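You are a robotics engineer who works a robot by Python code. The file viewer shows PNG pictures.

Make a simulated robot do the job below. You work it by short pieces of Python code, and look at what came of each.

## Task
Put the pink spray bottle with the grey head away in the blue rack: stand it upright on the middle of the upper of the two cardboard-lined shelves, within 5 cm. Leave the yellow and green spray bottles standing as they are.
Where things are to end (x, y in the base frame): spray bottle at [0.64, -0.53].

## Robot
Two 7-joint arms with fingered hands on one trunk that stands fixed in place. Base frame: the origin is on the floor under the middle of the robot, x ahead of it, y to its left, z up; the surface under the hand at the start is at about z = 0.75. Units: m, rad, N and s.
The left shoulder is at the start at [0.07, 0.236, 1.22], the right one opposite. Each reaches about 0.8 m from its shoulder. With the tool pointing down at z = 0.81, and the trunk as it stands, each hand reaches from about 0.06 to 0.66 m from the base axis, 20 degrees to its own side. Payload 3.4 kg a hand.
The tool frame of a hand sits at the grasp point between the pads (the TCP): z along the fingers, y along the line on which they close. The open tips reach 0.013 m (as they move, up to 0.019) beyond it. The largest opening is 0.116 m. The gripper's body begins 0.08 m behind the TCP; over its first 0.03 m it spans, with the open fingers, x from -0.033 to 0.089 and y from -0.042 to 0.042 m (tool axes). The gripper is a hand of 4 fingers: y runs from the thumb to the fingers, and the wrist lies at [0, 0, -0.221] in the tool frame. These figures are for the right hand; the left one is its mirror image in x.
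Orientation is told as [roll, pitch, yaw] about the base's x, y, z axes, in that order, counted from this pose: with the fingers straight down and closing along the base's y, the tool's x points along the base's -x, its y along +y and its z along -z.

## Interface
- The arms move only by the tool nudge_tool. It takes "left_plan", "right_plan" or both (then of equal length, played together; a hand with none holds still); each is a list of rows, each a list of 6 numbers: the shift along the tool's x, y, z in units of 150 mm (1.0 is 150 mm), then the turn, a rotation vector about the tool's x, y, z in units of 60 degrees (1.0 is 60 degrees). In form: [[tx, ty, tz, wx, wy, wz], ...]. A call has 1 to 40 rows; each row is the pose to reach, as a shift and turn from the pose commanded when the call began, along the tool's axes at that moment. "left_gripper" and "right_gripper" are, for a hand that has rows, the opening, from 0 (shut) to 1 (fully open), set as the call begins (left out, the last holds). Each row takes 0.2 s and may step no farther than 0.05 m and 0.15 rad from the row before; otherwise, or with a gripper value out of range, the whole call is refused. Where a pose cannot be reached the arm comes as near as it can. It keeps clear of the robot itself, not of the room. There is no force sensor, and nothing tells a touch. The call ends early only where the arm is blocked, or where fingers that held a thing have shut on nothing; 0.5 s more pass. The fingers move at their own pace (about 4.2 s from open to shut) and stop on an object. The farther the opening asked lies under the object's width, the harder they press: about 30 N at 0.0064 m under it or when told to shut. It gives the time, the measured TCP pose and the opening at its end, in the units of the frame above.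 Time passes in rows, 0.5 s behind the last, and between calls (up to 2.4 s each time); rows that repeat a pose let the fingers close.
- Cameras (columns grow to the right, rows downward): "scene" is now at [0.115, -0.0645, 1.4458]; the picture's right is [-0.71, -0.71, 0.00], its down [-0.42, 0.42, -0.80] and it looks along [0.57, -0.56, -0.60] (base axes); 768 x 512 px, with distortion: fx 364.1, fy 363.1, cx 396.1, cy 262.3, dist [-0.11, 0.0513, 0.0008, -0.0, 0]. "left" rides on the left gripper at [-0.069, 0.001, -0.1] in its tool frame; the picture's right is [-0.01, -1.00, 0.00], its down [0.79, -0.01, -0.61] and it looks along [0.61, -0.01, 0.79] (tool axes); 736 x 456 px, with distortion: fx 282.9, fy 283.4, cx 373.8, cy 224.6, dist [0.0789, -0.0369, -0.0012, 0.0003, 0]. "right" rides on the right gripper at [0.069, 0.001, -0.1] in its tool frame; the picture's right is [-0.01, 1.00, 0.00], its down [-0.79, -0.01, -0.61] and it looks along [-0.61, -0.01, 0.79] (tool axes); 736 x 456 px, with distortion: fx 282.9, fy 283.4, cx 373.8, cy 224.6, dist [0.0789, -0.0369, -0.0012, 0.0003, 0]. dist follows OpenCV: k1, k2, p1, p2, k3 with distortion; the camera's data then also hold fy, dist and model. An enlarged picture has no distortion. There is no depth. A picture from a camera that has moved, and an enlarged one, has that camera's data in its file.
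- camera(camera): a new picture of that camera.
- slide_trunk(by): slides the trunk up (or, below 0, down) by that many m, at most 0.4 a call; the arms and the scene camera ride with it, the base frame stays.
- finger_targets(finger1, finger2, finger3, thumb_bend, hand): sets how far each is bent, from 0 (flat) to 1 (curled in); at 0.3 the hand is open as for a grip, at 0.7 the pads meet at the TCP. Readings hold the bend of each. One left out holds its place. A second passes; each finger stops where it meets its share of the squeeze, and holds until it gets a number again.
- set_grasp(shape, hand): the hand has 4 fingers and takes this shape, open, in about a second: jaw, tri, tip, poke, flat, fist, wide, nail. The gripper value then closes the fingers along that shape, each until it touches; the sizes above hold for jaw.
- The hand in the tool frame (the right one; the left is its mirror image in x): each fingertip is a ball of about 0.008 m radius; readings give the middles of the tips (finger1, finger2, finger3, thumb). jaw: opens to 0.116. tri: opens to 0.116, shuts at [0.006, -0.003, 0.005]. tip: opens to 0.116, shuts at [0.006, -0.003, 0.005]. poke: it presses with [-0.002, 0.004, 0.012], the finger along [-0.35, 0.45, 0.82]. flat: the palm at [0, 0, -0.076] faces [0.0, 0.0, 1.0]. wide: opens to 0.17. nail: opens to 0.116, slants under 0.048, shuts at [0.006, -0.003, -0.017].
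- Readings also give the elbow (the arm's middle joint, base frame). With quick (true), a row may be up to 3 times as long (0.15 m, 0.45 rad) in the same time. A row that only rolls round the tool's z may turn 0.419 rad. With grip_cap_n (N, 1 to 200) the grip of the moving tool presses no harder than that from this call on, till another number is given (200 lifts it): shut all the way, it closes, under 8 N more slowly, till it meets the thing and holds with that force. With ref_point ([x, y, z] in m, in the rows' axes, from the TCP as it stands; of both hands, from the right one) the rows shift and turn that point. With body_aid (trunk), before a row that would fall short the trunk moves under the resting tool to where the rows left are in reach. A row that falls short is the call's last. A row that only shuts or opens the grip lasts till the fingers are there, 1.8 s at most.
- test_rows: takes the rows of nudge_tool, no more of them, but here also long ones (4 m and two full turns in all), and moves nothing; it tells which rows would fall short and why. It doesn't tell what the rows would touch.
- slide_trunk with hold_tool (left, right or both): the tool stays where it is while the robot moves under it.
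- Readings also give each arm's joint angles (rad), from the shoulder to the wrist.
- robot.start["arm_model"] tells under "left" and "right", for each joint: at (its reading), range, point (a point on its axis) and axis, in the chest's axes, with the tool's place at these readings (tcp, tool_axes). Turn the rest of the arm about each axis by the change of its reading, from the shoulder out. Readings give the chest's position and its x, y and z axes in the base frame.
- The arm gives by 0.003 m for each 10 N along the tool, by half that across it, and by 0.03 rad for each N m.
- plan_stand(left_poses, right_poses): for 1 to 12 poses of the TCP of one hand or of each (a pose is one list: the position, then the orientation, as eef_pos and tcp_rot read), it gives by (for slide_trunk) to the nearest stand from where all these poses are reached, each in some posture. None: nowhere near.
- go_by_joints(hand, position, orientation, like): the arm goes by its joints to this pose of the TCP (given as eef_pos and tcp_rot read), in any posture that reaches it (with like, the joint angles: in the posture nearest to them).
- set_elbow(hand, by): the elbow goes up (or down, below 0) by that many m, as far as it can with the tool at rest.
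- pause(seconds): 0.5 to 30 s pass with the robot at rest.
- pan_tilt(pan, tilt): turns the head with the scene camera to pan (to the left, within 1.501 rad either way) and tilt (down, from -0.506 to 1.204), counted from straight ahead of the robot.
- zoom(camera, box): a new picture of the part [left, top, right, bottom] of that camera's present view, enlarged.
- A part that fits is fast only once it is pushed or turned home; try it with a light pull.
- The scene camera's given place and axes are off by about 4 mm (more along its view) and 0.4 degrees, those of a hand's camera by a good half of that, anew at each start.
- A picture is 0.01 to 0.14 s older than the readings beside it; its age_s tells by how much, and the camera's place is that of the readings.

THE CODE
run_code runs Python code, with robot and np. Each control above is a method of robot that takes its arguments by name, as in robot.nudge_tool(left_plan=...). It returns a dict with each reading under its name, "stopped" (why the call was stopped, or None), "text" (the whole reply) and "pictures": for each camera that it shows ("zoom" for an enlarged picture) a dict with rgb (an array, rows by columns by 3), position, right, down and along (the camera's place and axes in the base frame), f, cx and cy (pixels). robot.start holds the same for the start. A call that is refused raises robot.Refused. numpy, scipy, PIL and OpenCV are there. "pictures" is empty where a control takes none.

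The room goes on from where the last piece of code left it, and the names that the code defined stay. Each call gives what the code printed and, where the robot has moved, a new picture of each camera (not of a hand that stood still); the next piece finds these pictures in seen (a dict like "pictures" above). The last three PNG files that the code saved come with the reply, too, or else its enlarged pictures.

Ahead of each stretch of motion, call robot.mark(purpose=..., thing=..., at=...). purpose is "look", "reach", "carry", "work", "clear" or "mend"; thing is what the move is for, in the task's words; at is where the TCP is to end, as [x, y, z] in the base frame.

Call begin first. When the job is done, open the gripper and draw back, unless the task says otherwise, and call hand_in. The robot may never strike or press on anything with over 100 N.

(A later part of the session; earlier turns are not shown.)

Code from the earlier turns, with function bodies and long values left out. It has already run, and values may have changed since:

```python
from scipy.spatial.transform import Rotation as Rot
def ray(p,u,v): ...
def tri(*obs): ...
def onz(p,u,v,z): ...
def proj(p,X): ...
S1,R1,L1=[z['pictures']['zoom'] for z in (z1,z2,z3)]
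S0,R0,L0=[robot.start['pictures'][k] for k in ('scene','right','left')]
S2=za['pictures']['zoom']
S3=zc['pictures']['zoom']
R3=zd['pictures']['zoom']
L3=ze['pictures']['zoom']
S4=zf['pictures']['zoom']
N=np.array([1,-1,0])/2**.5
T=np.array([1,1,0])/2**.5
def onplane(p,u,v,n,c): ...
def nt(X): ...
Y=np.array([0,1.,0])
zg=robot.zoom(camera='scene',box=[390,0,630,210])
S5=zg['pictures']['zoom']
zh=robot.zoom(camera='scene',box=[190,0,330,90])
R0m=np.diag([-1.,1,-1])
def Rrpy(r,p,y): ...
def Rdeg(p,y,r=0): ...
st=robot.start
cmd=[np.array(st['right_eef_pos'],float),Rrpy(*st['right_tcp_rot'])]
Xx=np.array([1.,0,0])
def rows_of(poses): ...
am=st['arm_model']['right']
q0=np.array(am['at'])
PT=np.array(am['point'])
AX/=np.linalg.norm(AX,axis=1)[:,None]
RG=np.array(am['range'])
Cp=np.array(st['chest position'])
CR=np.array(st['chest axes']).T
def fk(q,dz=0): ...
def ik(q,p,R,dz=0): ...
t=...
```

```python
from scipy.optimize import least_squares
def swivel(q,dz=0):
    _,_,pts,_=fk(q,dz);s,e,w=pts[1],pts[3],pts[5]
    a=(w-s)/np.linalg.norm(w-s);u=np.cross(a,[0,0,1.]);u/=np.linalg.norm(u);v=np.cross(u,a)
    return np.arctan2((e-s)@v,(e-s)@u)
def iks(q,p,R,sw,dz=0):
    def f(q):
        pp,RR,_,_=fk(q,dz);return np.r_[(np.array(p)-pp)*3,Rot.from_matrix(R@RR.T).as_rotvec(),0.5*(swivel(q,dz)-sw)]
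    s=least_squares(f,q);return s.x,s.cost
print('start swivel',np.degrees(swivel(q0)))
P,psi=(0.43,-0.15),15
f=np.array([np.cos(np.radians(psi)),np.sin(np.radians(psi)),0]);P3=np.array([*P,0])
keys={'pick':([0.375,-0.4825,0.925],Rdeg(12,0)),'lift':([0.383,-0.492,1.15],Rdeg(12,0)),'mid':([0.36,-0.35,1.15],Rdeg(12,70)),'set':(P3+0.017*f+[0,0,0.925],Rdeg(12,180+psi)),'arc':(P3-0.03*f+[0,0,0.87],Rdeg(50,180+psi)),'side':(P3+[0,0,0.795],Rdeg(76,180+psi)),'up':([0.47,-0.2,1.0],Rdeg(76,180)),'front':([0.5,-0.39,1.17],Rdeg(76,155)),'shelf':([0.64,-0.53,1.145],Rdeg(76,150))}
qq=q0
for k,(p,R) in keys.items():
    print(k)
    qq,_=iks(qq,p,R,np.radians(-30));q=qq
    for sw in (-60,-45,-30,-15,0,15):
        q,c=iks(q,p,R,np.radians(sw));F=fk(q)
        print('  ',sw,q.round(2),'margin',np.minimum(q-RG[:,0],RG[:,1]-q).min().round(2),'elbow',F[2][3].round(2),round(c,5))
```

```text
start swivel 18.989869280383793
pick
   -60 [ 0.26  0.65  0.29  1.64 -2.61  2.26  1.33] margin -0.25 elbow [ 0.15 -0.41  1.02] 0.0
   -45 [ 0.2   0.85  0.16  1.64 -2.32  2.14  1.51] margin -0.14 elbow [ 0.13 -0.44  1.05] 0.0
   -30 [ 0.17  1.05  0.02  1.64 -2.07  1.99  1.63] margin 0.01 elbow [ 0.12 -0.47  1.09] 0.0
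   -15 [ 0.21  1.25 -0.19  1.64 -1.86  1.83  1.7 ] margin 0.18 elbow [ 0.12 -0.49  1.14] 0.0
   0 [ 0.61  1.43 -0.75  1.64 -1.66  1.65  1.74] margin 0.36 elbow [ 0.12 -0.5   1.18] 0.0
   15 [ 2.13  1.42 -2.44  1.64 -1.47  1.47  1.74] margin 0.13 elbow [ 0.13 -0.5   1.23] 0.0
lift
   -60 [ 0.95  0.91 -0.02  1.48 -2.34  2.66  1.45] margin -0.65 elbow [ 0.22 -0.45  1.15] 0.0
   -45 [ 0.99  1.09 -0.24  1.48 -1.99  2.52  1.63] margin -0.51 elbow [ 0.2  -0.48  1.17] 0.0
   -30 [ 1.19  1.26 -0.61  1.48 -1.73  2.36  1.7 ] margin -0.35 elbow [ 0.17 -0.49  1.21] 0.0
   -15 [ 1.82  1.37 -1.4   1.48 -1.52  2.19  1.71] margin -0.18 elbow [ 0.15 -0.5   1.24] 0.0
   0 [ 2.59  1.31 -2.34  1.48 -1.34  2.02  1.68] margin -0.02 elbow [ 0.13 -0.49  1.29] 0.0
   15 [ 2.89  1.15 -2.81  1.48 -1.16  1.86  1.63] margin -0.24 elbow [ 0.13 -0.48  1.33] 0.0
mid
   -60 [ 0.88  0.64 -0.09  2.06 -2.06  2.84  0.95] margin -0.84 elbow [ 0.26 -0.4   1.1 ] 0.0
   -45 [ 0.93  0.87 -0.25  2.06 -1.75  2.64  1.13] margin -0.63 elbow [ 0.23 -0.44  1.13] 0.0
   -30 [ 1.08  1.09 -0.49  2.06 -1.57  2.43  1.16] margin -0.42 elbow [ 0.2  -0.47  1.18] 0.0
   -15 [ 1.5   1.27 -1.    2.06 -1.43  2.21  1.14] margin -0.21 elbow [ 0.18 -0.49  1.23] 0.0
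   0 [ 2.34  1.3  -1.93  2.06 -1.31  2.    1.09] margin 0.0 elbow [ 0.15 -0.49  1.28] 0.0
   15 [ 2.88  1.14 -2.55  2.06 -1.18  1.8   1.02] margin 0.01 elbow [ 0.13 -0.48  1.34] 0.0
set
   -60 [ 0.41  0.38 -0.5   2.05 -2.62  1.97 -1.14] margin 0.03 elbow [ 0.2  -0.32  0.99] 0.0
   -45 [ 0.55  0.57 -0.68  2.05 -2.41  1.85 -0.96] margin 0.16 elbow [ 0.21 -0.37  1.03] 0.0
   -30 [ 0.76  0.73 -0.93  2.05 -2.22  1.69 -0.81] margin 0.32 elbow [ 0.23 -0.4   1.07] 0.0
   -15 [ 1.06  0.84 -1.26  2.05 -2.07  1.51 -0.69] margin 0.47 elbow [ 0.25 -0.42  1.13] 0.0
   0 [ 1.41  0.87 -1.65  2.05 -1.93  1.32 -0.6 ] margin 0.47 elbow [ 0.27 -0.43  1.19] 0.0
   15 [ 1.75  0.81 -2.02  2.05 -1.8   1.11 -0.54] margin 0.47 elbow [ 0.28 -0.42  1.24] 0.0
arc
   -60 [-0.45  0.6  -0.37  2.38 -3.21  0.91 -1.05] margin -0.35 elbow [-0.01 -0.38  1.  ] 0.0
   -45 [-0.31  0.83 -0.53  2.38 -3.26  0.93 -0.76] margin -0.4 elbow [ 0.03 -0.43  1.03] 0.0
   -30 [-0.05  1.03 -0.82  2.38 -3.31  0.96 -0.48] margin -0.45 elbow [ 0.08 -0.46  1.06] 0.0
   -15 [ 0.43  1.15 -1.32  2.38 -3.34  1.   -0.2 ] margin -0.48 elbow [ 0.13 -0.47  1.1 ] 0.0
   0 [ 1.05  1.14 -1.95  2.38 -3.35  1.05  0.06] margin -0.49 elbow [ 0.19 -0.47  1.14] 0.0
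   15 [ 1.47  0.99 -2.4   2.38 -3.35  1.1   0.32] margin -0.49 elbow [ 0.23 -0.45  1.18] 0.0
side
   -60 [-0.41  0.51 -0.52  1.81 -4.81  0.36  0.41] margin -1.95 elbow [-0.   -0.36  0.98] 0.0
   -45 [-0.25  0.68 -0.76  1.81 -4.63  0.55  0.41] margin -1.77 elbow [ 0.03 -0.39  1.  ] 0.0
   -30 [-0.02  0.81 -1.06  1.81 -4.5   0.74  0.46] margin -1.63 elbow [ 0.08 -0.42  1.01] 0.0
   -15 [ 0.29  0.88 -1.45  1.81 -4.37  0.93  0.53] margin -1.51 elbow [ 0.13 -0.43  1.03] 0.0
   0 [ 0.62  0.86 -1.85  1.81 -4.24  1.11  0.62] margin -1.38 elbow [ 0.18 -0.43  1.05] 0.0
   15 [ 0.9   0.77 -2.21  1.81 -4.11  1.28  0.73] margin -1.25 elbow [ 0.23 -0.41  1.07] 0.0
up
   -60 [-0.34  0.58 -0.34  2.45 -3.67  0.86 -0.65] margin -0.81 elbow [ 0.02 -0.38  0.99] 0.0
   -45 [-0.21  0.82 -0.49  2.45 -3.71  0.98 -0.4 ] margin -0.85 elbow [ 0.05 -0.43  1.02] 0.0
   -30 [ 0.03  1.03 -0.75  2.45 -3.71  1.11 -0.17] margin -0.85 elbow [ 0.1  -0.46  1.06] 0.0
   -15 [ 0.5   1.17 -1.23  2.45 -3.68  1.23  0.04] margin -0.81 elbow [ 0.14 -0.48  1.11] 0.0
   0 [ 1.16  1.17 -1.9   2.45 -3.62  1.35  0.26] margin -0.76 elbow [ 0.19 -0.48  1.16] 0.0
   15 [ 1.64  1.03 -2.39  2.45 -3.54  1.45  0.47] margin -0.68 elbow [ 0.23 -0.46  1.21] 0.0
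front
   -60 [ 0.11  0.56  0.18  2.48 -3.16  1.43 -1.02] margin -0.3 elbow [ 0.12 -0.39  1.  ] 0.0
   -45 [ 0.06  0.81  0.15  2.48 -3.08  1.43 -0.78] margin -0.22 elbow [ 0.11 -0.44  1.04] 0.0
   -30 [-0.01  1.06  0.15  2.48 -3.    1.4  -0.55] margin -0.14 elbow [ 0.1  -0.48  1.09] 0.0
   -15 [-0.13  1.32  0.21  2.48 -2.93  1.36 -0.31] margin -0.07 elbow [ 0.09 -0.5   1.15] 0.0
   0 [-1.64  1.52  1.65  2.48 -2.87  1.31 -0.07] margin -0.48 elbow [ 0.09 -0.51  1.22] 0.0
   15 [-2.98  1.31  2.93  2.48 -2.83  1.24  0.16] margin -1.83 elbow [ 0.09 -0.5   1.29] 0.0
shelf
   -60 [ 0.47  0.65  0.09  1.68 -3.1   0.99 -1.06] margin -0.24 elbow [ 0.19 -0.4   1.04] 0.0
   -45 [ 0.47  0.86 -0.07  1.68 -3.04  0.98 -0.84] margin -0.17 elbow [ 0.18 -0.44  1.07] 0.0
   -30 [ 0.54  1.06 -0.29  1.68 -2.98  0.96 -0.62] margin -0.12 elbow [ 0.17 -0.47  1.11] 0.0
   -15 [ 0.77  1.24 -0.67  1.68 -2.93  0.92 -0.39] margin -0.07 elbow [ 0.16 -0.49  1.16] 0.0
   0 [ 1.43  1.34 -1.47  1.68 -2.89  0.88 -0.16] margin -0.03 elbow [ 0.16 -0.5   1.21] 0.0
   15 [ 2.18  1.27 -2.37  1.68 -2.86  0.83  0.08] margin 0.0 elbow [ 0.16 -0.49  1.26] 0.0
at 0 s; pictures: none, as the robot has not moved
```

```python
def marg(q): return np.minimum(q-RG[:,0],RG[:,1]-q).min()
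def wrapq(q):
    q=q.copy()
    if q[5]<0: q[5]*=-1;q[4]+=np.pi;q[6]+=np.pi
    q[[0,2,4,6]]=(q[[0,2,4,6]]+np.pi)%(2*np.pi)-np.pi
    return q
qB=np.array([0,0.8,-0.5,2.0,-2,0.8,-0.8])
for P in [(0.42,-0.17),(0.5,-0.12),(0.55,-0.12)]:
  for psi in (15,35,55):
    for a in (25,):
        p=np.array([*P,0.795]);R=Rdeg(90-a,180+psi)
        print(P,psi,a,'wrist',(p-0.221*R[:,2]).round(2))
        for sw in (-70,-50,-30,-10):
            q,c=iks(qB,p,R,np.radians(sw));q=wrapq(q);print('    ',sw,q.round(2),marg(q).round(2),fk(q)[2][3].round(2))
for psi in (-30,-15,0):
    p=np.array([0.64,-0.53,1.145]);R=Rdeg(65,180+psi);print('shelf',psi)
    for sw in (-60,-30,0):
        q,c=iks(qB,p,R,np.radians(sw));q=wrapq(q);print('    ',sw,q.round(2),marg(q).round(2),fk(q)[2][3].round(2))
```

```text
(0.42, -0.17) 15 25 wrist [ 0.23 -0.22  0.89]
     -70 [-0.56  0.35 -0.26  1.97  2.83  0.23 -1.07] 0.03 [-0.04 -0.32  0.99]
     -50 [-0.43  0.63 -0.49  1.97  2.3   0.39 -0.3 ] 0.54 [-0.   -0.39  1.  ]
     -30 [-0.18  0.87 -0.84  1.97  2.2   0.61  0.06] 0.54 [ 0.05 -0.43  1.03]
     -10 [ 0.29  1.01 -1.4   1.97  2.22  0.84  0.31] 0.54 [ 0.12 -0.45  1.06]
(0.42, -0.17) 35 25 wrist [ 0.26 -0.28  0.89]
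     -70 [-0.51  0.17  0.04  1.9  -1.9   0.62 -2.83] 0.17 [-0.04 -0.28  0.97]
     -50 [-0.5   0.47 -0.15  1.9  -1.82  0.36 -2.66] 0.34 [-0.02 -0.36  0.99]
     -30 [-0.4   0.75 -0.39  1.9  -1.98  0.1  -2.28] 0.61 [ 0.01 -0.42  1.02]
     -10 [-0.15  1.   -0.77  1.9   1.84  0.18  0.41] 0.61 [ 0.07 -0.46  1.05]
(0.42, -0.17) 55 25 wrist [ 0.31 -0.33  0.89]
     -70 [-0.32  0.17  0.17  1.73 -1.78  1.09 -3.06] -0.06 [ 0.01 -0.29  0.96]
     -50 [-0.34  0.44 -0.03  1.73 -1.56  0.84 -3.03] -0.03 [ 0.01 -0.35  0.98]
     -30 [-0.29  0.72 -0.27  1.73 -1.27  0.59 -3.09] -0.09 [ 0.04 -0.41  1.01]
     -10 [-0.11  0.97 -0.62  1.73 -0.78  0.37  2.91] 0.09 [ 0.07 -0.45  1.05]
(0.5, -0.12) 15 25 wrist [ 0.31 -0.17  0.89]
     -70 [-0.19  0.34 -0.48  1.76  2.69  0.39 -0.84] 0.18 [ 0.05 -0.31  0.96]
     -50 [-0.    0.57 -0.77  1.76  2.48  0.53 -0.34] 0.38 [ 0.09 -0.37  0.98]
     -30 [ 0.29  0.73 -1.16  1.76  2.43  0.69  0.  ] 0.43 [ 0.14 -0.4   1.01]
     -10 [ 0.67  0.78 -1.63  1.76  2.47  0.86  0.29] 0.39 [ 0.2  -0.41  1.05]
(0.5, -0.12) 35 25 wrist [ 0.34 -0.23  0.89]
     -70 [-0.19  0.27 -0.23  1.7  -2.13  0.46 -2.46] 0.54 [ 0.05 -0.3   0.95]
     -50 [-0.09  0.53 -0.48  1.7  -2.29  0.26 -2.04] 0.58 [ 0.07 -0.36  0.98]
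     -30 [ 0.12  0.75 -0.83  1.7   3.03  0.15 -0.81] -0.17 [ 0.11 -0.41  1.01]
     -10 [ 0.46  0.88 -1.3   1.7   2.24  0.29  0.25] 0.63 [ 0.16 -0.43  1.05]
(0.5, -0.12) 55 25 wrist [ 0.39 -0.28  0.89]
     -70 [-0.04  0.24 -0.09  1.51 -1.79  0.9  -2.94] 0.06 [ 0.09 -0.3   0.95]
     -50 [ 0.02  0.49 -0.36  1.51 -1.55  0.67 -2.91] 0.09 [ 0.1  -0.36  0.97]
     -30 [ 0.17  0.7  -0.69  1.51 -1.22  0.45 -2.99] 0.01 [ 0.13 -0.4   1.01]
     -10 [ 0.45  0.86 -1.13  1.51 -0.57  0.27  2.89] 0.11 [ 0.17 -0.43  1.05]
(0.55, -0.12) 15 25 wrist [ 0.36 -0.17  0.89]
     -70 [-0.03  0.27 -0.46  1.6   2.86  0.37 -1.  ] 0.01 [ 0.09 -0.3   0.95]
     -50 [ 0.13  0.49 -0.76  1.6   2.61  0.47 -0.46] 0.25 [ 0.12 -0.35  0.97]
     -30 [ 0.38  0.65 -1.12  1.6   2.52  0.6  -0.06] 0.34 [ 0.17 -0.38  1.01]
     -10 [ 0.7   0.71 -1.56  1.6   2.53  0.74  0.26] 0.33 [ 0.22 -0.39  1.05]
(0.55, -0.12) 35 25 wrist [ 0.39 -0.23  0.89]
     -70 [-0.01  0.25 -0.25  1.52 -2.09  0.48 -2.49] 0.51 [ 0.09 -0.3   0.95]
     -50 [ 0.09  0.48 -0.53  1.52 -2.12  0.28 -2.18] 0.75 [ 0.12 -0.35  0.97]
     -30 [ 0.28  0.67 -0.88  1.52 -2.75  0.12 -1.27] 0.11 [ 0.15 -0.39  1.01]
     -10 [ 0.59  0.79 -1.33  1.52  2.24  0.2   0.31] 0.63 [ 0.19 -0.41  1.05]
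(0.55, -0.12) 55 25 wrist [ 0.44 -0.28  0.89]
     -70 [ 0.16  0.24 -0.14  1.29 -1.75  0.89 -2.98] 0.03 [ 0.14 -0.3   0.96]
     -50 [ 0.22  0.45 -0.44  1.29 -1.47  0.7  -2.96] 0.04 [ 0.15 -0.34  0.98]
     -30 [ 0.37  0.63 -0.78  1.29 -1.11  0.5  -3.06] -0.06 [ 0.17 -0.38  1.01]
     -10 [ 0.61  0.75 -1.21  1.29 -0.52  0.36  2.89] 0.11 [ 0.2  -0.4   1.05]
shelf -30
     -60 [ 0.62  0.69  0.03  1.61 -2.95  1.21 -1.14] -0.09 [ 0.22 -0.41  1.07]
     -30 [-2.4   2.06  2.74  1.61 -2.72  1.11 -0.77] -1.25 [ 0.18 -0.47  1.13]
     0 [ 1.68  1.31 -1.64  1.61 -2.53  0.93 -0.4 ] 0.33 [ 0.17 -0.49  1.23]
shelf -15
     -60 [ 0.56  0.76  0.15  1.58 -2.59  1.11 -1.45] 0.27 [ 0.2  -0.43  1.07]
     -30 [-2.55  2.    2.91  1.58 -2.38  0.89 -1.12] -1.4 [ 0.16 -0.48  1.14]
     0 [ 1.74  1.41 -1.71  1.58 -2.25  0.63 -0.78] 0.62 [ 0.14 -0.5   1.23]
shelf 0
     -60 [ 0.58  0.83  0.19  1.44 -2.2   1.08 -1.83] 0.66 [ 0.19 -0.44  1.08]
     -30 [ 0.58  1.18 -0.19  1.44 -1.9   0.79 -1.64] 0.96 [ 0.15 -0.49  1.14]
     0 [-1.37  1.71  1.4   1.44 -1.56  0.47 -1.56] -0.22 [ 0.14 -0.5   1.23]
at 0 s; pictures: none, as the robot has not moved
```

```python
P,psi=(0.42,-0.15),40
def fv(d): return np.array([np.cos(np.radians(d)),np.sin(np.radians(d)),0])
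P3=np.array([*P,0])
chain=[([0.375,-0.4825,0.925],Rdeg(12,0)),([0.383,-0.492,1.145],Rdeg(12,0)),([0.36,-0.35,1.145],Rdeg(12,70)),([0.38,-0.22,1.05],Rdeg(12,140)),(P3+0.017*fv(20)+[0,0,0.925],Rdeg(12,200)),(P3-0.02*fv(35)+[0,0,0.87],Rdeg(48,215)),(P3+[0,0,0.795],Rdeg(65,220)),([0.47,-0.2,1.0],Rdeg(65,205)),([0.53,-0.38,1.17],Rdeg(65,175)),([0.64,-0.53,1.145],Rdeg(65,165))]
print(robot.test_rows(right_plan=rows_of(chain))['text'])
for pg in ([0.385,-0.4825,1.02],[0.36,-0.47,1.06]):
  for sw in (-15,-5):
    qg,c=iks(np.array([0.2,1.25,-0.2,1.6,-1.8,1.8,1.7]),pg,Rdeg(8,0),np.radians(sw));print(pg,sw,qg.round(2))
    for s in np.linspace(0,1,7):
        p,R,pts,_=fk(q0+(qg-q0)*s);print('   tcp',p.round(3),'n',round(p@N,3),'wrist',pts[5].round(3),'n',round(pts[5]@N,3),'elbow',pts[3].round(2))
```

```text
every row is in reach
right fingertips at the last pose, as now bent (base frame): [[0.634, -0.595, 1.161], [0.619, -0.591, 1.127], [0.653, -0.464, 1.127], [0.668, -0.468, 1.161]]
[0.385, -0.4825, 1.02] -15 [ 0.4   1.38 -0.21  1.7  -1.7   1.93  1.74]
   tcp [ 0.308 -0.379  1.306] n 0.486 wrist [ 0.308 -0.379  1.527] n 0.486 elbow [ 0.04 -0.44  1.4 ]
   tcp [ 0.323 -0.421  1.271] n 0.526 wrist [ 0.323 -0.424  1.492] n 0.528 elbow [ 0.05 -0.47  1.37]
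   tcp [ 0.336 -0.454  1.228] n 0.558 wrist [ 0.339 -0.459  1.449] n 0.564 elbow [ 0.06 -0.49  1.33]
   tcp [ 0.349 -0.477  1.179] n 0.584 wrist [ 0.357 -0.483  1.4  ] n 0.594 elbow [ 0.07 -0.5   1.3 ]
   tcp [ 0.361 -0.49   1.127] n 0.602 wrist [ 0.377 -0.496  1.348] n 0.617 elbow [ 0.09 -0.51  1.26]
   tcp [ 0.373 -0.492  1.073] n 0.612 wrist [ 0.397 -0.495  1.293] n 0.631 elbow [ 0.1  -0.51  1.22]
   tcp [ 0.385 -0.483  1.02 ] n 0.613 wrist [ 0.416 -0.482  1.239] n 0.635 elbow [ 0.12 -0.5   1.18]
[0.385, -0.4825, 1.02] -5 [ 0.94  1.5  -0.85  1.7  -1.57  1.8   1.75]
   tcp [ 0.308 -0.379  1.306] n 0.486 wrist [ 0.308 -0.379  1.527] n 0.486 elbow [ 0.04 -0.44  1.4 ]
   tcp [ 0.315 -0.431  1.271] n 0.527 wrist [ 0.311 -0.44   1.492] n 0.531 elbow [ 0.03 -0.46  1.37]
   tcp [ 0.322 -0.469  1.224] n 0.559 wrist [ 0.319 -0.485  1.445] n 0.569 elbow [ 0.04 -0.48  1.33]
   tcp [ 0.332 -0.493  1.171] n 0.583 wrist [ 0.335 -0.512  1.392] n 0.599 elbow [ 0.05 -0.5   1.3 ]
   tcp [ 0.346 -0.501  1.117] n 0.599 wrist [ 0.358 -0.52   1.337] n 0.621 elbow [ 0.06 -0.51  1.27]
   tcp [ 0.364 -0.497  1.065] n 0.609 wrist [ 0.386 -0.51   1.285] n 0.634 elbow [ 0.09 -0.51  1.24]
   tcp [ 0.385 -0.483  1.02 ] n 0.613 wrist [ 0.416 -0.482  1.239] n 0.635 elbow [ 0.11 -0.51  1.21]
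[0.36, -0.47, 1.06] -15 [ 0.1   1.44  0.17  1.81 -1.6   2.    1.81]
   tcp [ 0.308 -0.379  1.306] n 0.486 wrist [ 0.308 -0.379  1.527] n 0.486 elbow [ 0.04 -0.44  1.4 ]
   tcp [ 0.322 -0.407  1.272] n 0.515 wrist [ 0.327 -0.406  1.494] n 0.519 elbow [ 0.05 -0.46  1.37]
   tcp [ 0.335 -0.429  1.235] n 0.54 wrist [ 0.345 -0.429  1.456] n 0.547 elbow [ 0.07 -0.48  1.34]
   tcp [ 0.345 -0.447  1.194] n 0.56 wrist [ 0.36  -0.446  1.415] n 0.57 elbow [ 0.08 -0.5   1.31]
   tcp [ 0.353 -0.46   1.151] n 0.575 wrist [ 0.373 -0.459  1.371] n 0.589 elbow [ 0.09 -0.51  1.27]
   tcp [ 0.358 -0.468  1.106] n 0.584 wrist [ 0.384 -0.467  1.326] n 0.602 elbow [ 0.1  -0.51  1.23]
   tcp [ 0.36 -0.47  1.06] n 0.587 wrist [ 0.391 -0.47   1.279] n 0.609 elbow [ 0.1  -0.51  1.19]
[0.36, -0.47, 1.06] -5 [ 0.96  1.59 -0.79  1.81 -1.48  1.87  1.81]
   tcp [ 0.308 -0.379  1.306] n 0.486 wrist [ 0.308 -0.379  1.527] n 0.486 elbow [ 0.04 -0.44  1.4 ]
   tcp [ 0.309 -0.425  1.273] n 0.519 wrist [ 0.308 -0.431  1.495] n 0.523 elbow [ 0.03 -0.46  1.37]
   tcp [ 0.312 -0.457  1.233] n 0.544 wrist [ 0.314 -0.469  1.454] n 0.553 elbow [ 0.03 -0.48  1.34]
   tcp [ 0.318 -0.478  1.187] n 0.562 wrist [ 0.326 -0.493  1.408] n 0.578 elbow [ 0.04 -0.49  1.31]
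   tcp [ 0.328 -0.485  1.142] n 0.575 wrist [ 0.344 -0.5    1.362] n 0.597 elbow [ 0.05 -0.5   1.28]
   tcp [ 0.342 -0.482  1.098] n 0.583 wrist [ 0.366 -0.492  1.318] n 0.607 elbow [ 0.07 -0.51  1.25]
   tcp [ 0.36 -0.47  1.06] n 0.587 wrist [ 0.391 -0.47   1.279] n 0.609 elbow [ 0.09 -0.51  1.23]
at 0 s; pictures: scene
```

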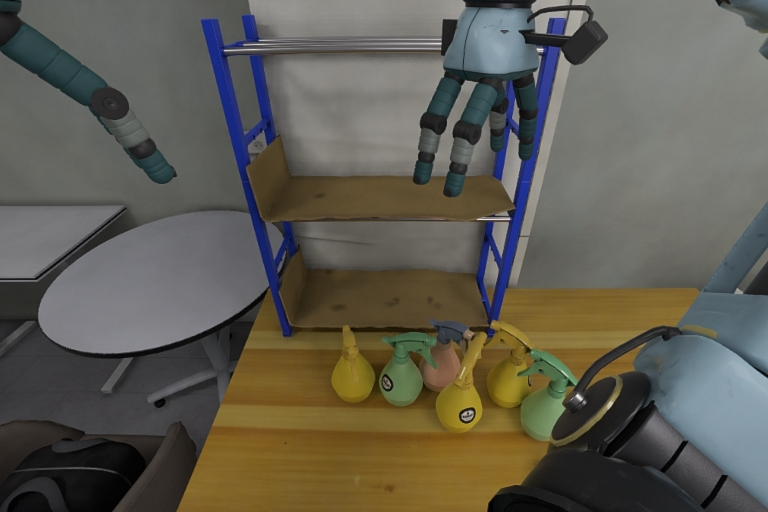

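```python
from scipy.interpolate import PchipInterpolator, CubicSpline
def path(keys,vmax=0.035,wmax=0.12,ramp=3,kind='pchip',nmin=2):
    K=np.array([[0]*6]+rows_of(keys));sc=np.r_[[0.15]*3,[np.radians(60)]*3];Km=K*sc
    def cost(D): return np.maximum(np.linalg.norm(D[:,:3],axis=1)/vmax,np.linalg.norm(D[:,3:],axis=1)/wmax)
    u=np.r_[0,np.cumsum(cost(np.diff(Km,axis=0)))]
    Kw=np.c_[Km[:,:3]@cmd[1].T,Km[:,3:]@cmd[1].T]
    sp=PchipInterpolator(u,Kw) if kind=='pchip' else CubicSpline(u,Kw,bc_type='natural')
    uu=np.linspace(0,u[-1],2000);s=np.r_[0,np.cumsum(cost(np.diff(sp(uu),axis=0)))]
    n=nmin
    while True:
        i=np.arange(n);w=np.minimum(1,np.minimum((i+0.7)/ramp,(n-i-0.5)/ramp))
        if w.sum()>=s[-1]:break
        n+=1
    W=sp(np.interp(np.cumsum(w)/w.sum()*s[-1],s,uu))
    return [(cmd[0]+x[:3],Rot.from_rotvec(x[3:]).as_matrix()@cmd[1]) for x in W]
def go(poses,grip=None,**kw):
    global last
    a=dict(right_plan=rows_of(poses),**kw)
    if grip is not None:a['right_gripper']=grip
    r=robot.nudge_tool(**a);last=r
    if r['stopped'] is None: cmd[0],cmd[1]=np.array(poses[-1][0],float),poses[-1][1]
    else: cmd[0],cmd[1]=np.array(r['right_eef_pos']),Rrpy(*r['right_tcp_rot'])
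    print(len(poses),'rows; stopped:',r['stopped'],'cmd',cmd[0].round(4))
    print('\n'.join(l for l in r['text'].split('\n') if not l.startswith('left')))
    return r
pg=[0.381,-0.4825,0.985]
ps=path([(pg,Rdeg(12,0))],vmax=0.032)
robot.mark(purpose='reach',thing='pink spray bottle',at=[0.374,-0.4825,0.925])
r=go(ps,0.37)
```

```text
14 rows; stopped: None cmd [ 0.381  -0.4825  0.985 ]
clock: 4.1
right_eef_pos: [0.3806, -0.4811, 0.9863]
right_tcp_rot: [-0.001, 0.208, 0.001]
right_width: 0.0426
right_shape: jaw
right_bend: [0.55, 0.55, 0.55, 0.55]
right_fingertips: [[0.0183, 0.0299, 0.0048], [-0.0188, 0.0285, 0.0051], [-0.0189, -0.0293, 0.0053], [0.0189, -0.0302, 0.0051]]
right_joint angles: [-0.384, 1.963, 0.049, 1.679, -1.201, 1.398, 1.691]
right_elbow: [0.1379, -0.4884, 1.3062]
right joints allow a turn about the tool's z of: [1.571, -4.712]
trunk travel left (down, up): [-0.727, 0.213]
chest position: [0.0031, -0.003, 1.2205]
chest axes: [[1.0, 0.0, -0.0022], [0.0, 1.0, 0.002], [0.0022, -0.002, 1.0]]
head pan, tilt: [-0.784, 0.641]
at 4 s; pictures: scene, right
```

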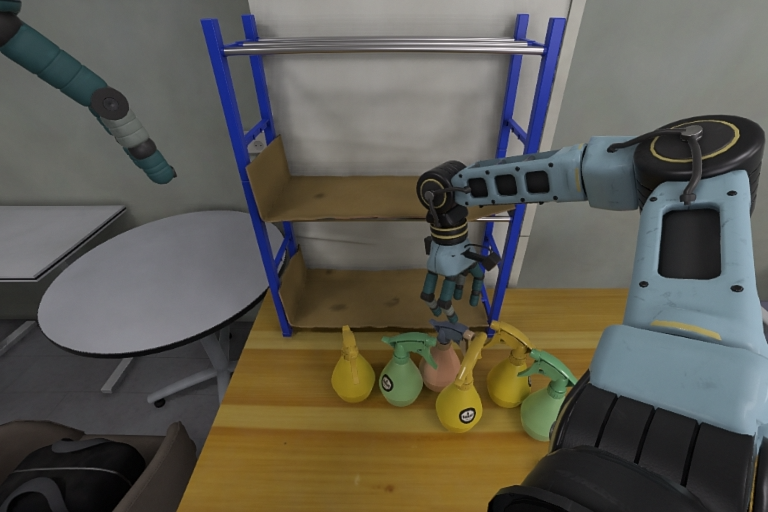

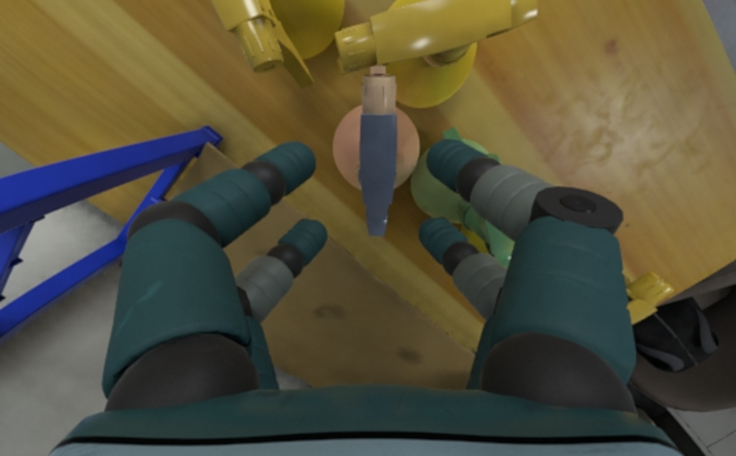

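```python
R4=robot.zoom(camera='right',box=[270,20,490,250])['pictures']['zoom']
S7=robot.zoom(camera='scene',box=[385,245,525,375])['pictures']['zoom']
print(proj(R4,np.array([[0.3479,-0.4731,0.9416],[0.3478,-0.4903,0.9431],[0.4345,-0.4777,0.9063],[0.4343,-0.4886,0.9065]])))
pe=np.array(r['right_eef_pos']);Re=Rrpy(*r['right_tcp_rot'])
tips=np.array(r['right_fingertips'])@Re.T+pe
print(tips,proj(S7,tips),proj(R4,tips))
print(robot.test_rows(right_plan=rows_of(chain))['text'])
```

```text
[[390.77113584 196.74294351]
 [323.966666   197.38829583]
 [369.30127954 428.25290284]
 [340.50389484 428.14849738]]
[[ 0.36166716 -0.45122373  0.98535322]
 [ 0.39790723 -0.45258779  0.97739978]
 [ 0.39803351 -0.51038787  0.97723999]
 [ 0.36109066 -0.51132461  0.98524239]] [[372.71071999 289.50934521]
 [311.74997236 260.33447251]
 [386.79179523 201.88018303]
 [451.76273483 225.62458578]] [[509.96664351 292.40925742]
 [479.89167966 432.74281825]
 [239.25750033 433.82154594]
 [209.93868634 291.03215152]]
right hand would fall short: row 6, 7, 8, 9 (row 6: joint 1, 5 at its end (1 is at the shoulder); short by 0.023 m and 0.349 rad; another posture of the arm reaches the last pose; with body_aid the robot looks for a place from which the rows are in reach)
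right fingertips at the last pose, as now bent (base frame): [[0.644, -0.56, 1.161], [0.628, -0.556, 1.127], [0.643, -0.5, 1.127], [0.659, -0.503, 1.161]]
at 4 s; pictures: scene, 023_zoom.png, 024_zoom.png
```

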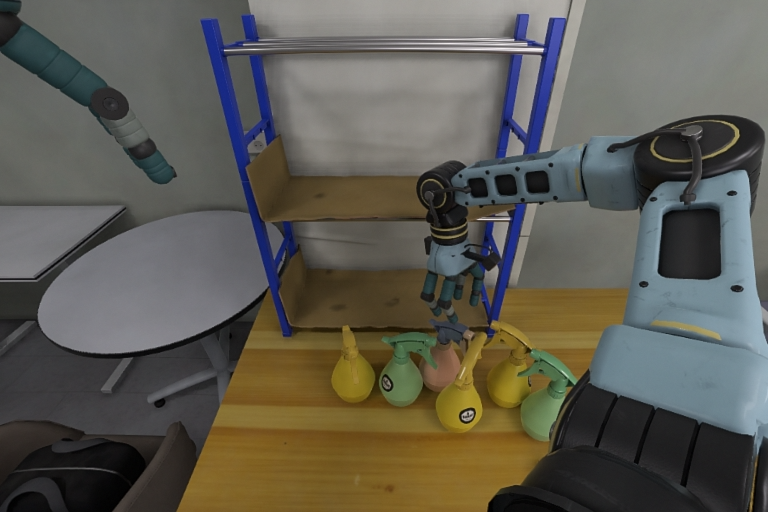

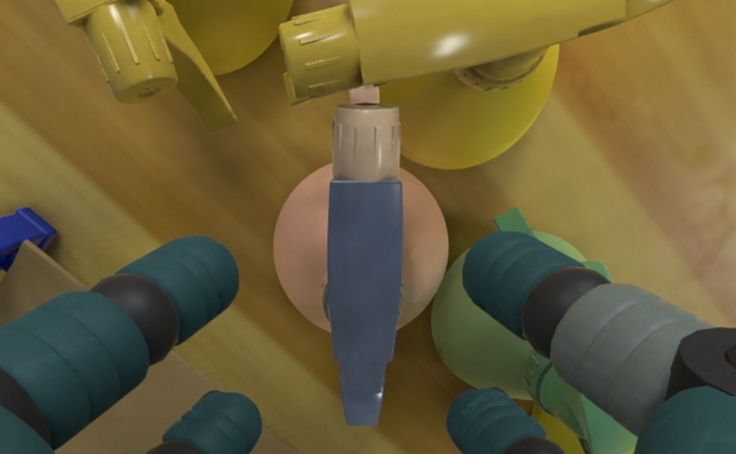

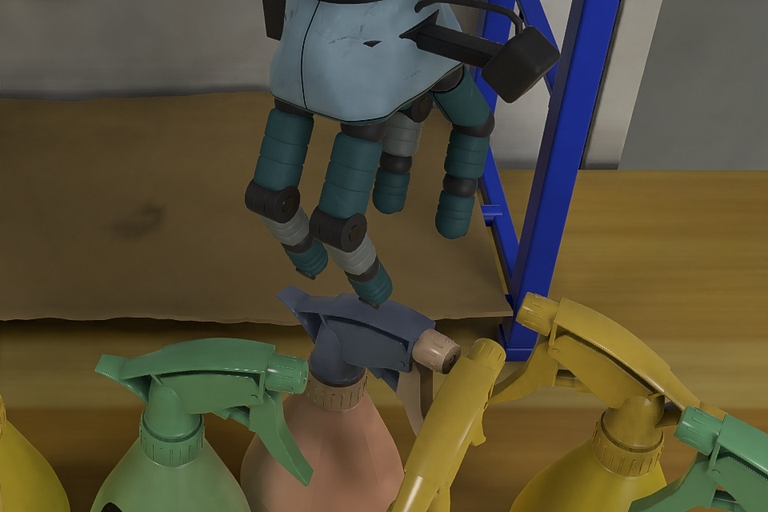

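```python
# refine hand camera offset from the fingertips, then the head
obs=np.array([[497,268],[476,418],[233,421],[205,272]])
def sh(p,d):
    q=dict(p);q['position']=p['position']+d;return q
s=least_squares(lambda d:np.r_[(proj(sh(R4,d),tips)-obs).ravel()/3,d/0.003],np.zeros(3));dcam=Re.T@s.x;print('cam offset tool',dcam.round(4))
R4c=sh(R4,s.x);R3c=sh(R3,Rrpy(*st['right_tcp_rot'])@dcam)
print('cover front +y',tri((S3,421,148),(R3c,287,198),(R4c,401,181)))
print('cover front -y',tri((S3,452,120),(R3c,243,199),(R4c,331,181)))
print('tail +y',tri((S3,240,82),(R3c,315,381),(R4c,377,425)))
print('tail -y',tri((S3,257,69),(R3c,291,381),(R4c,347,425)))
print('green noz',tri((S3,278,193),(R3c,417,261)))
qn=np.array(r['right_joint angles'])
def tst(ch):
    t=robot.test_rows(right_plan=rows_of(ch))['text'].split('\n')[0];return t[:130]
for k in range(5,8): print(k,tst(chain[:k]))
for mid in ([0.30,-0.40,1.145],[0.27,-0.36,1.145],[0.33,-0.42,1.145]):
    for m2 in ([0.30,-0.25,1.03],[0.36,-0.22,1.05]):
        ch=list(chain);ch[2]=(mid,Rdeg(12,70));ch[3]=(m2,Rdeg(12,140));print(mid,m2,tst(ch))
```

```text
cam offset tool [-0.0029  0.0015 -0.0027]
cover front +y (array([ 0.3474, -0.4698,  0.9466]), [0.0008, 0.0012, 0.0006])
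cover front -y (array([ 0.3473, -0.4871,  0.9477]), [0.0006, 0.0007, 0.0004])
tail +y (array([ 0.4329, -0.4741,  0.9139]), [0.0005, 0.0012, 0.0009])
tail -y (array([ 0.4335, -0.4852,  0.9125]), [0.0006, 0.0014, 0.001])
green noz (array([ 0.373 , -0.4228,  0.9403]), [0.0004, 0.0004])
5 every row is in reach
6 right hand would fall short: row 6 (row 6: joint 1, 5 at its end (1 is at the shoulder); short by 0.023 m and 0.349 rad; another p
7 right hand would fall short: row 6, 7 (row 6: joint 1, 5 at its end (1 is at the shoulder); short by 0.023 m and 0.349 rad; anothe
[0.3, -0.4, 1.145] [0.3, -0.25, 1.03] right hand would fall short: row 4, 5, 6, 7, 8, 9 (row 4: joint 4 at its end (1 is at the shoulder); short by 0.092 m and 0.593 ra
[0.3, -0.4, 1.145] [0.36, -0.22, 1.05] right hand would fall short: row 6, 7, 8, 9 (row 6: joint 1, 5 at its end (1 is at the shoulder); short by 0.023 m and 0.349 rad; 
[0.27, -0.36, 1.145] [0.3, -0.25, 1.03] right hand would fall short: row 4, 5, 6, 7, 8, 9 (row 4: joint 4 at its end (1 is at the shoulder); short by 0.108 m and 0.803 ra
[0.27, -0.36, 1.145] [0.36, -0.22, 1.05] right hand would fall short: row 6, 7, 8, 9 (row 6: joint 1, 5 at its end (1 is at the shoulder); short by 0.023 m and 0.349 rad; 
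[0.33, -0.42, 1.145] [0.3, -0.25, 1.03] right hand would fall short: row 4, 5, 6, 7, 8, 9 (row 4: joint 4 at its end (1 is at the shoulder); short by 0.078 m and 0.454 ra
[0.33, -0.42, 1.145] [0.36, -0.22, 1.05] right hand would fall short: row 6, 7, 8, 9 (row 6: joint 1, 5 at its end (1 is at the shoulder); short by 0.023 m and 0.349 rad;
at 4 s; pictures: scene
```

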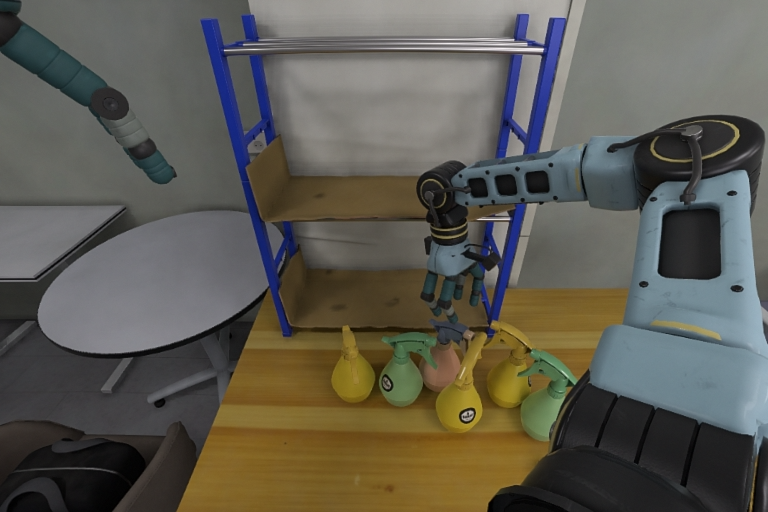

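```python
xt=Re[:,0]
fj=[]
for uv in [(375,288),(361,266),(338,229),(362,128)]:
    X=onplane(S7,*uv,xt,xt@pe+0.019);fj.append(Re.T@(X-pe));print('finger',fj[-1].round(4))
print('green cover front -y',tri((S3,237,151),(R3c,415,313)),'+y',tri((S3,226,187),(R3c,457,291)))
gA=tri((S3,237,151),(R3c,415,313))[0]
gd=np.array([0.918,0.396,0])
gpts=np.array([gA+gd*s_+[0,0,dz] for s_,dz in [(-0.016,-0.004),(-0.008,-0.003),(0,0),(0.01,0),(0.02,-0.001),(0.03,-0.004),(0.04,-0.008)]])+[0,-0.001,0]
def clear(p,R,op):
    d=(0.0426-op)/2;best=1
    for sx in (0.019,-0.019):
        J=[np.array([sx,fj[0][1]-d,fj[0][2]]),np.array([sx,fj[1][1]-0.7*d,fj[1][2]]),np.array([sx,fj[2][1]-0.3*d,fj[2][2]])]
        for a,b,ra,rb in [(J[0],J[1],0.008,0.0085),(J[1],J[2],0.0085,0.012)]:
            for t in np.linspace(0,1,8):
                X=R@(a+(b-a)*t)+p;best=min(best,np.linalg.norm(gpts-X,axis=1).min()-(ra+(rb-ra)*t))
    return round(best,4)
for op in (0.0426,0.035,0.022):
    print(op,[(ro,clear(np.array([0.374,-0.480,0.929]),Rdeg(10,0,ro),op)) for ro in (0,4,8)])
qa,_=ik(qn,[0.38,-0.488,1.16],Rdeg(10,0));print(qa.round(2))
off=np.array([0.392,-0.479,0.75])-np.array([0.374,-0.479,0.929]);offt=Rdeg(10,0).T@off
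for tgt,yaw,sw in [([0.43,-0.15,1.0],200,-30),([0.43,-0.17,1.0],200,-20),([0.40,-0.25,1.05],130,-20)]:
    qg,c=iks(np.array([0.8,0.8,-0.9,2.05,-2.1,1.7,-0.7]),tgt,Rdeg(10,yaw),np.radians(sw));print(tgt,sw,qg.round(2))
    for s_ in np.linspace(0,1,9):
        p,R,pts,_=fk(qa+(qg-qa)*s_);print('   tcp',p.round(3),'base',(p+R@offt).round(3),'n',round((p+R@offt)@N,3),'wrist',pts[5].round(3),'n',round(pts[5]@N,3))
qg,c=iks(np.array([0.2,1.25,-0.2,1.6,-1.8,1.8,1.7]),fk(qn)[0],fk(qn)[1],np.radians(-15));print('in place',qg.round(2))
for s_ in np.linspace(0,1,5):
    p,R,pts,_=fk(qn+(qg-qn)*s_);print('   tcp',p.round(3),'wrist',pts[5].round(3),'n',round(pts[5]@N,3))
```

```text
finger [0.019  0.029  0.0042]
finger [ 0.019   0.0371 -0.0132]
finger [ 0.019   0.0496 -0.0408]
finger [ 0.019   0.0281 -0.0805]
green cover front -y (array([ 0.3929, -0.4245,  0.9442]), [0.0008, 0.0008]) +y (array([ 0.3828, -0.4066,  0.9484]), [0.0006, 0.0006])
0.0426 [(0, np.float64(0.0042)), (4, np.float64(0.0072)), (8, np.float64(0.0098))]
0.035 [(0, np.float64(0.0059)), (4, np.float64(0.0088)), (8, np.float64(0.0117))]
0.022 [(0, np.float64(0.0083)), (4, np.float64(0.0115)), (8, np.float64(0.0145))]
[-0.12  2.11  0.12  1.52 -1.03  1.76  1.59]
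[0.43, -0.15, 1.0] -30 [ 0.9   0.74 -0.85  2.12 -2.01  1.87 -0.83]
   tcp [ 0.38  -0.488  1.16 ] base [ 0.398 -0.488  0.981] n 0.626 wrist [ 0.418 -0.488  1.378] n 0.641
   tcp [ 0.357 -0.502  1.113] base [ 0.368 -0.48   0.935] n 0.599 wrist [ 0.401 -0.511  1.33 ] n 0.645
   tcp [ 0.347 -0.493  1.064] base [ 0.346 -0.449  0.89 ] n 0.562 wrist [ 0.396 -0.511  1.279] n 0.641
   tcp [ 0.349 -0.465  1.02 ] base [ 0.332 -0.405  0.851] n 0.521 wrist [ 0.4   -0.487  1.234] n 0.628
   tcp [ 0.363 -0.42   0.986] base [ 0.328 -0.354  0.822] n 0.482 wrist [ 0.411 -0.443  1.201] n 0.604
   tcp [ 0.383 -0.363  0.966] base [ 0.332 -0.303  0.804] n 0.449 wrist [ 0.422 -0.383  1.183] n 0.569
   tcp [ 0.404 -0.296  0.963] base [ 0.348 -0.254  0.797] n 0.426 wrist [ 0.427 -0.312  1.182] n 0.522
   tcp [ 0.422 -0.224  0.975] base [ 0.376 -0.207  0.801] n 0.412 wrist [ 0.419 -0.236  1.196] n 0.463
   tcp [ 0.43 -0.15  1.  ] base [ 0.413 -0.156  0.821] n 0.403 wrist [ 0.394 -0.163  1.218] n 0.394
[0.43, -0.17, 1.0] -20 [ 1.04  0.9  -1.    2.14 -1.9   1.73 -0.83]
   tcp [ 0.38  -0.488  1.16 ] base [ 0.398 -0.488  0.981] n 0.626 wrist [ 0.418 -0.488  1.378] n 0.641
   tcp [ 0.359 -0.502  1.117] base [ 0.373 -0.481  0.939] n 0.603 wrist [ 0.399 -0.511  1.335] n 0.644
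   tcp [ 0.35  -0.495  1.072] base [ 0.355 -0.452  0.897] n 0.57 wrist [ 0.392 -0.512  1.288] n 0.639
   tcp [ 0.353 -0.468  1.03 ] base [ 0.344 -0.408  0.861] n 0.532 wrist [ 0.395 -0.491  1.246] n 0.627
   tcp [ 0.367 -0.425  0.998] base [ 0.341 -0.357  0.833] n 0.494 wrist [ 0.406 -0.45   1.214] n 0.605
   tcp [ 0.387 -0.37   0.978] base [ 0.345 -0.307  0.815] n 0.461 wrist [ 0.417 -0.393  1.197] n 0.573
   tcp [ 0.407 -0.306  0.974] base [ 0.358 -0.261  0.807] n 0.437 wrist [ 0.422 -0.326  1.194] n 0.529
   tcp [ 0.423 -0.238  0.982] base [ 0.381 -0.218  0.808] n 0.423 wrist [ 0.416 -0.254  1.202] n 0.473
   tcp [ 0.43 -0.17  1.  ] base [ 0.413 -0.176  0.821] n 0.417 wrist [ 0.394 -0.183  1.218] n 0.408
[0.4, -0.25, 1.05] -20 [ 1.06  1.02 -0.84  2.22 -1.8   2.01  0.32]
   tcp [ 0.38  -0.488  1.16 ] base [ 0.398 -0.488  0.981] n 0.626 wrist [ 0.418 -0.488  1.378] n 0.641
   tcp [ 0.354 -0.497  1.128] base [ 0.366 -0.483  0.949] n 0.6 wrist [ 0.399 -0.504  1.345] n 0.639
   tcp [ 0.34  -0.489  1.094] base [ 0.345 -0.46   0.916] n 0.569 wrist [ 0.39  -0.502  1.309] n 0.631
   tcp [ 0.337 -0.468  1.063] base [ 0.334 -0.426  0.888] n 0.537 wrist [ 0.39  -0.483  1.278] n 0.617
   tcp [ 0.344 -0.435  1.04 ] base [ 0.331 -0.386  0.867] n 0.507 wrist [ 0.395 -0.447  1.255] n 0.596
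   tcp [ 0.357 -0.394  1.027] base [ 0.337 -0.344  0.855] n 0.481 wrist [ 0.402 -0.4    1.243] n 0.567
   tcp [ 0.373 -0.348  1.024] base [ 0.349 -0.304  0.852] n 0.462 wrist [ 0.403 -0.343  1.243] n 0.528
   tcp [ 0.389 -0.3    1.033] base [ 0.366 -0.268  0.857] n 0.448 wrist [ 0.396 -0.281  1.253] n 0.479
   tcp [ 0.4  -0.25  1.05] base [ 0.388 -0.236  0.871] n 0.442 wrist [ 0.375 -0.221  1.268] n 0.421
in place [ 0.37  1.33 -0.24  1.68 -1.75  1.93  1.74]
   tcp [ 0.378 -0.48   0.988] wrist [ 0.423 -0.479  1.205] n 0.638
   tcp [ 0.362 -0.5    0.992] wrist [ 0.407 -0.5    1.209] n 0.642
   tcp [ 0.356 -0.505  0.989] wrist [ 0.402 -0.507  1.206] n 0.643
   tcp [ 0.361 -0.498  0.986] wrist [ 0.407 -0.5    1.202] n 0.641
   tcp [ 0.378 -0.48   0.988] wrist [ 0.423 -0.479  1.205] n 0.638
at 4 s; pictures: none, as the robot has not moved
```

```python
# neighbours as spheres
def bottle_sph(ax,noz):
    ax=np.array(ax);d=np.array(noz)-ax;d/=np.linalg.norm(d);o=[]
    for h,rr in [(0.04,0.046),(0.075,0.038),(0.1,0.027),(0.125,0.017),(0.15,0.014)]: o.append([*ax,0.75+h,rr])
    for s_,h,rr in [(-0.036,0.163,0.009),(-0.015,0.168,0.013),(0.005,0.172,0.018),(0.03,0.181,0.017),(0.053,0.19,0.01),(0.045,0.155,0.012),(0.06,0.125,0.008)]: o.append([*(ax+d*s_),0.75+h,rr])
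    return np.array(o)
OB=np.vstack([bottle_sph(a,b) for a,b in [((0.425,-0.394),(0.372,-0.42)),((0.304,-0.436),(0.321,-0.498)),((0.5,-0.329),(0.453,-0.297)),((0.266,-0.55),(0.3255,-0.535)),((0.176,-0.534),(0.23,-0.5))]])
PK=bottle_sph((0.392,-0.479),(0.332,-0.479))
pG=np.array([0.374,-0.479,0.929]);RG_=Rdeg(10,0,4)
PKt=(PK[:,:3]-pG)@RG_
def bclear(p,R):
    X=PKt@R.T+p;D=np.linalg.norm(X[:,None]-OB[None,:,:3],axis=2)-PK[:,3][:,None]-OB[:,3][None]
    return round(D.min(),3),round((X[:,2]-PK[:,3]).min()-0.75,3)
for w0,y0 in [([0.37,-0.33,1.16],80),([0.38,-0.28,1.15],110),([0.40,-0.25,1.12],130)]:
    qa1=qa
    for s_ in np.linspace(0,1,8): qa1,e=ik(qa1,np.array([0.38,-0.488,1.16])*(1-s_)+np.array(w0)*s_,Rdeg(10,y0*s_,4))
    qg,c=iks(np.array([0.8,0.8,-0.9,2.05,-2.1,1.7,-0.7]),[0.437,-0.144,1.0],Rdeg(10,200,4),np.radians(-30));print(w0,qa1.round(2),qg.round(2))
    for s_ in np.linspace(0,1,9):
        p,R,pts,_=fk(qa1+(qg-qa1)*s_);print('   tcp',p.round(3),'clear',bclear(p,R),'tilt',np.degrees(np.arccos((R@RG_.T)[2,2])).round(0),'wrist',pts[5].round(3))
```

```text
[0.37, -0.33, 1.16] [-0.22  2.18  0.49  1.99 -1.02  1.69  0.8 ] [ 0.94  0.68 -0.9   2.09 -2.08  1.92 -0.81]
code14:20: RuntimeWarning: invalid value encountered in arccos
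  p,R,pts,_=fk(qa1+(qg-qa1)*s_);print('   tcp',p.round(3),'clear',bclear(p,R),'tilt',np.degrees(np.arccos((R@RG_.T)[2,2])).round(0),'wrist',pts[5].round(3))
   tcp [ 0.37 -0.33  1.16] clear (np.float64(0.061), np.float64(0.225)) tilt nan wrist [ 0.392 -0.295  1.377]
   tcp [ 0.364 -0.377  1.139] clear (np.float64(0.032), np.float64(0.205)) tilt 3.0 wrist [ 0.381 -0.353  1.358]
   tcp [ 0.359 -0.402  1.104] clear (np.float64(0.006), np.float64(0.173)) tilt 7.0 wrist [ 0.375 -0.39   1.325]
   tcp [ 0.362 -0.401  1.065] clear (np.float64(0.005), np.float64(0.136)) tilt 11.0 wrist [ 0.376 -0.402  1.286]
   tcp [ 0.372 -0.378  1.027] clear (np.float64(0.011), np.float64(0.101)) tilt 14.0 wrist [ 0.386 -0.387  1.248]
   tcp [ 0.39  -0.335  1.   ] clear (np.float64(0.023), np.float64(0.074)) tilt 15.0 wrist [ 0.399 -0.349  1.221]
   tcp [ 0.409 -0.278  0.986] clear (np.float64(0.009), np.float64(0.058)) tilt 13.0 wrist [ 0.411 -0.291  1.207]
   tcp [ 0.427 -0.213  0.987] clear (np.float64(0.061), np.float64(0.055)) tilt 8.0 wrist [ 0.411 -0.219  1.207]
   tcp [ 0.437 -0.144  1.   ] clear (np.float64(0.095), np.float64(0.065)) tilt nan wrist [ 0.396 -0.143  1.218]
[0.38, -0.28, 1.15] [-0.33  2.25  0.65  2.07 -1.04  1.59  0.45] [ 0.94  0.68 -0.9   2.09 -2.08  1.92 -0.81]
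   tcp [ 0.38 -0.28  1.15] clear (np.float64(0.059), np.float64(0.215)) tilt nan wrist [ 0.381 -0.239  1.367]
   tcp [ 0.38  -0.342  1.141] clear (np.float64(0.047), np.float64(0.207)) tilt 2.0 wrist [ 0.376 -0.309  1.36 ]
   tcp [ 0.374 -0.381  1.114] clear (np.float64(0.014), np.float64(0.181)) tilt 5.0 wrist [ 0.369 -0.359  1.335]
   tcp [ 0.373 -0.393  1.077] clear (np.float64(-0.0), np.float64(0.146)) tilt 9.0 wrist [ 0.369 -0.385  1.298]
   tcp [ 0.38  -0.377  1.038] clear (np.float64(0.019), np.float64(0.109)) tilt 12.0 wrist [ 0.377 -0.381  1.26 ]
   tcp [ 0.394 -0.337  1.007] clear (np.float64(0.028), np.float64(0.08)) tilt 13.0 wrist [ 0.391 -0.35   1.228]
   tcp [ 0.412 -0.28   0.99 ] clear (np.float64(0.004), np.float64(0.061)) tilt 12.0 wrist [ 0.405 -0.295  1.211]
   tcp [ 0.428 -0.214  0.988] clear (np.float64(0.058), np.float64(0.056)) tilt 8.0 wrist [ 0.409 -0.223  1.209]
   tcp [ 0.437 -0.144  1.   ] clear (np.float64(0.095), np.float64(0.065)) tilt nan wrist [ 0.396 -0.143  1.218]
[0.4, -0.25, 1.12] [-0.47  2.3   0.72  2.09 -1.11  1.46  0.21] [ 0.94  0.68 -0.9   2.09 -2.08  1.92 -0.81]
   tcp [ 0.4  -0.25  1.12] clear (np.float64(0.045), np.float64(0.185)) tilt nan wrist [ 0.387 -0.211  1.338]
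   tcp [ 0.402 -0.325  1.122] clear (np.float64(0.018), np.float64(0.187)) tilt 2.0 wrist [ 0.383 -0.287  1.339]
   tcp [ 0.393 -0.375  1.104] clear (np.float64(0.001), np.float64(0.169)) tilt 3.0 wrist [ 0.375 -0.345  1.322]
   tcp [ 0.386 -0.394  1.07 ] clear (np.float64(-0.016), np.float64(0.137)) tilt 6.0 wrist [ 0.37  -0.378  1.29 ]
   tcp [ 0.388 -0.381  1.032] clear (np.float64(0.006), np.float64(0.102)) tilt 10.0 wrist [ 0.375 -0.38   1.253]
   tcp [ 0.399 -0.342  1.002] clear (np.float64(0.022), np.float64(0.072)) tilt 12.0 wrist [ 0.388 -0.353  1.222]
   tcp [ 0.415 -0.284  0.985] clear (np.float64(0.003), np.float64(0.056)) tilt 12.0 wrist [ 0.403 -0.298  1.206]
   tcp [ 0.429 -0.215  0.985] clear (np.float64(0.057), np.float64(0.053)) tilt 8.0 wrist [ 0.408 -0.225  1.206]
   tcp [ 0.437 -0.144  1.   ] clear (np.float64(0.095), np.float64(0.065)) tilt nan wrist [ 0.396 -0.143  1.218]
at 4 s; pictures: none, as the robot has not moved
```

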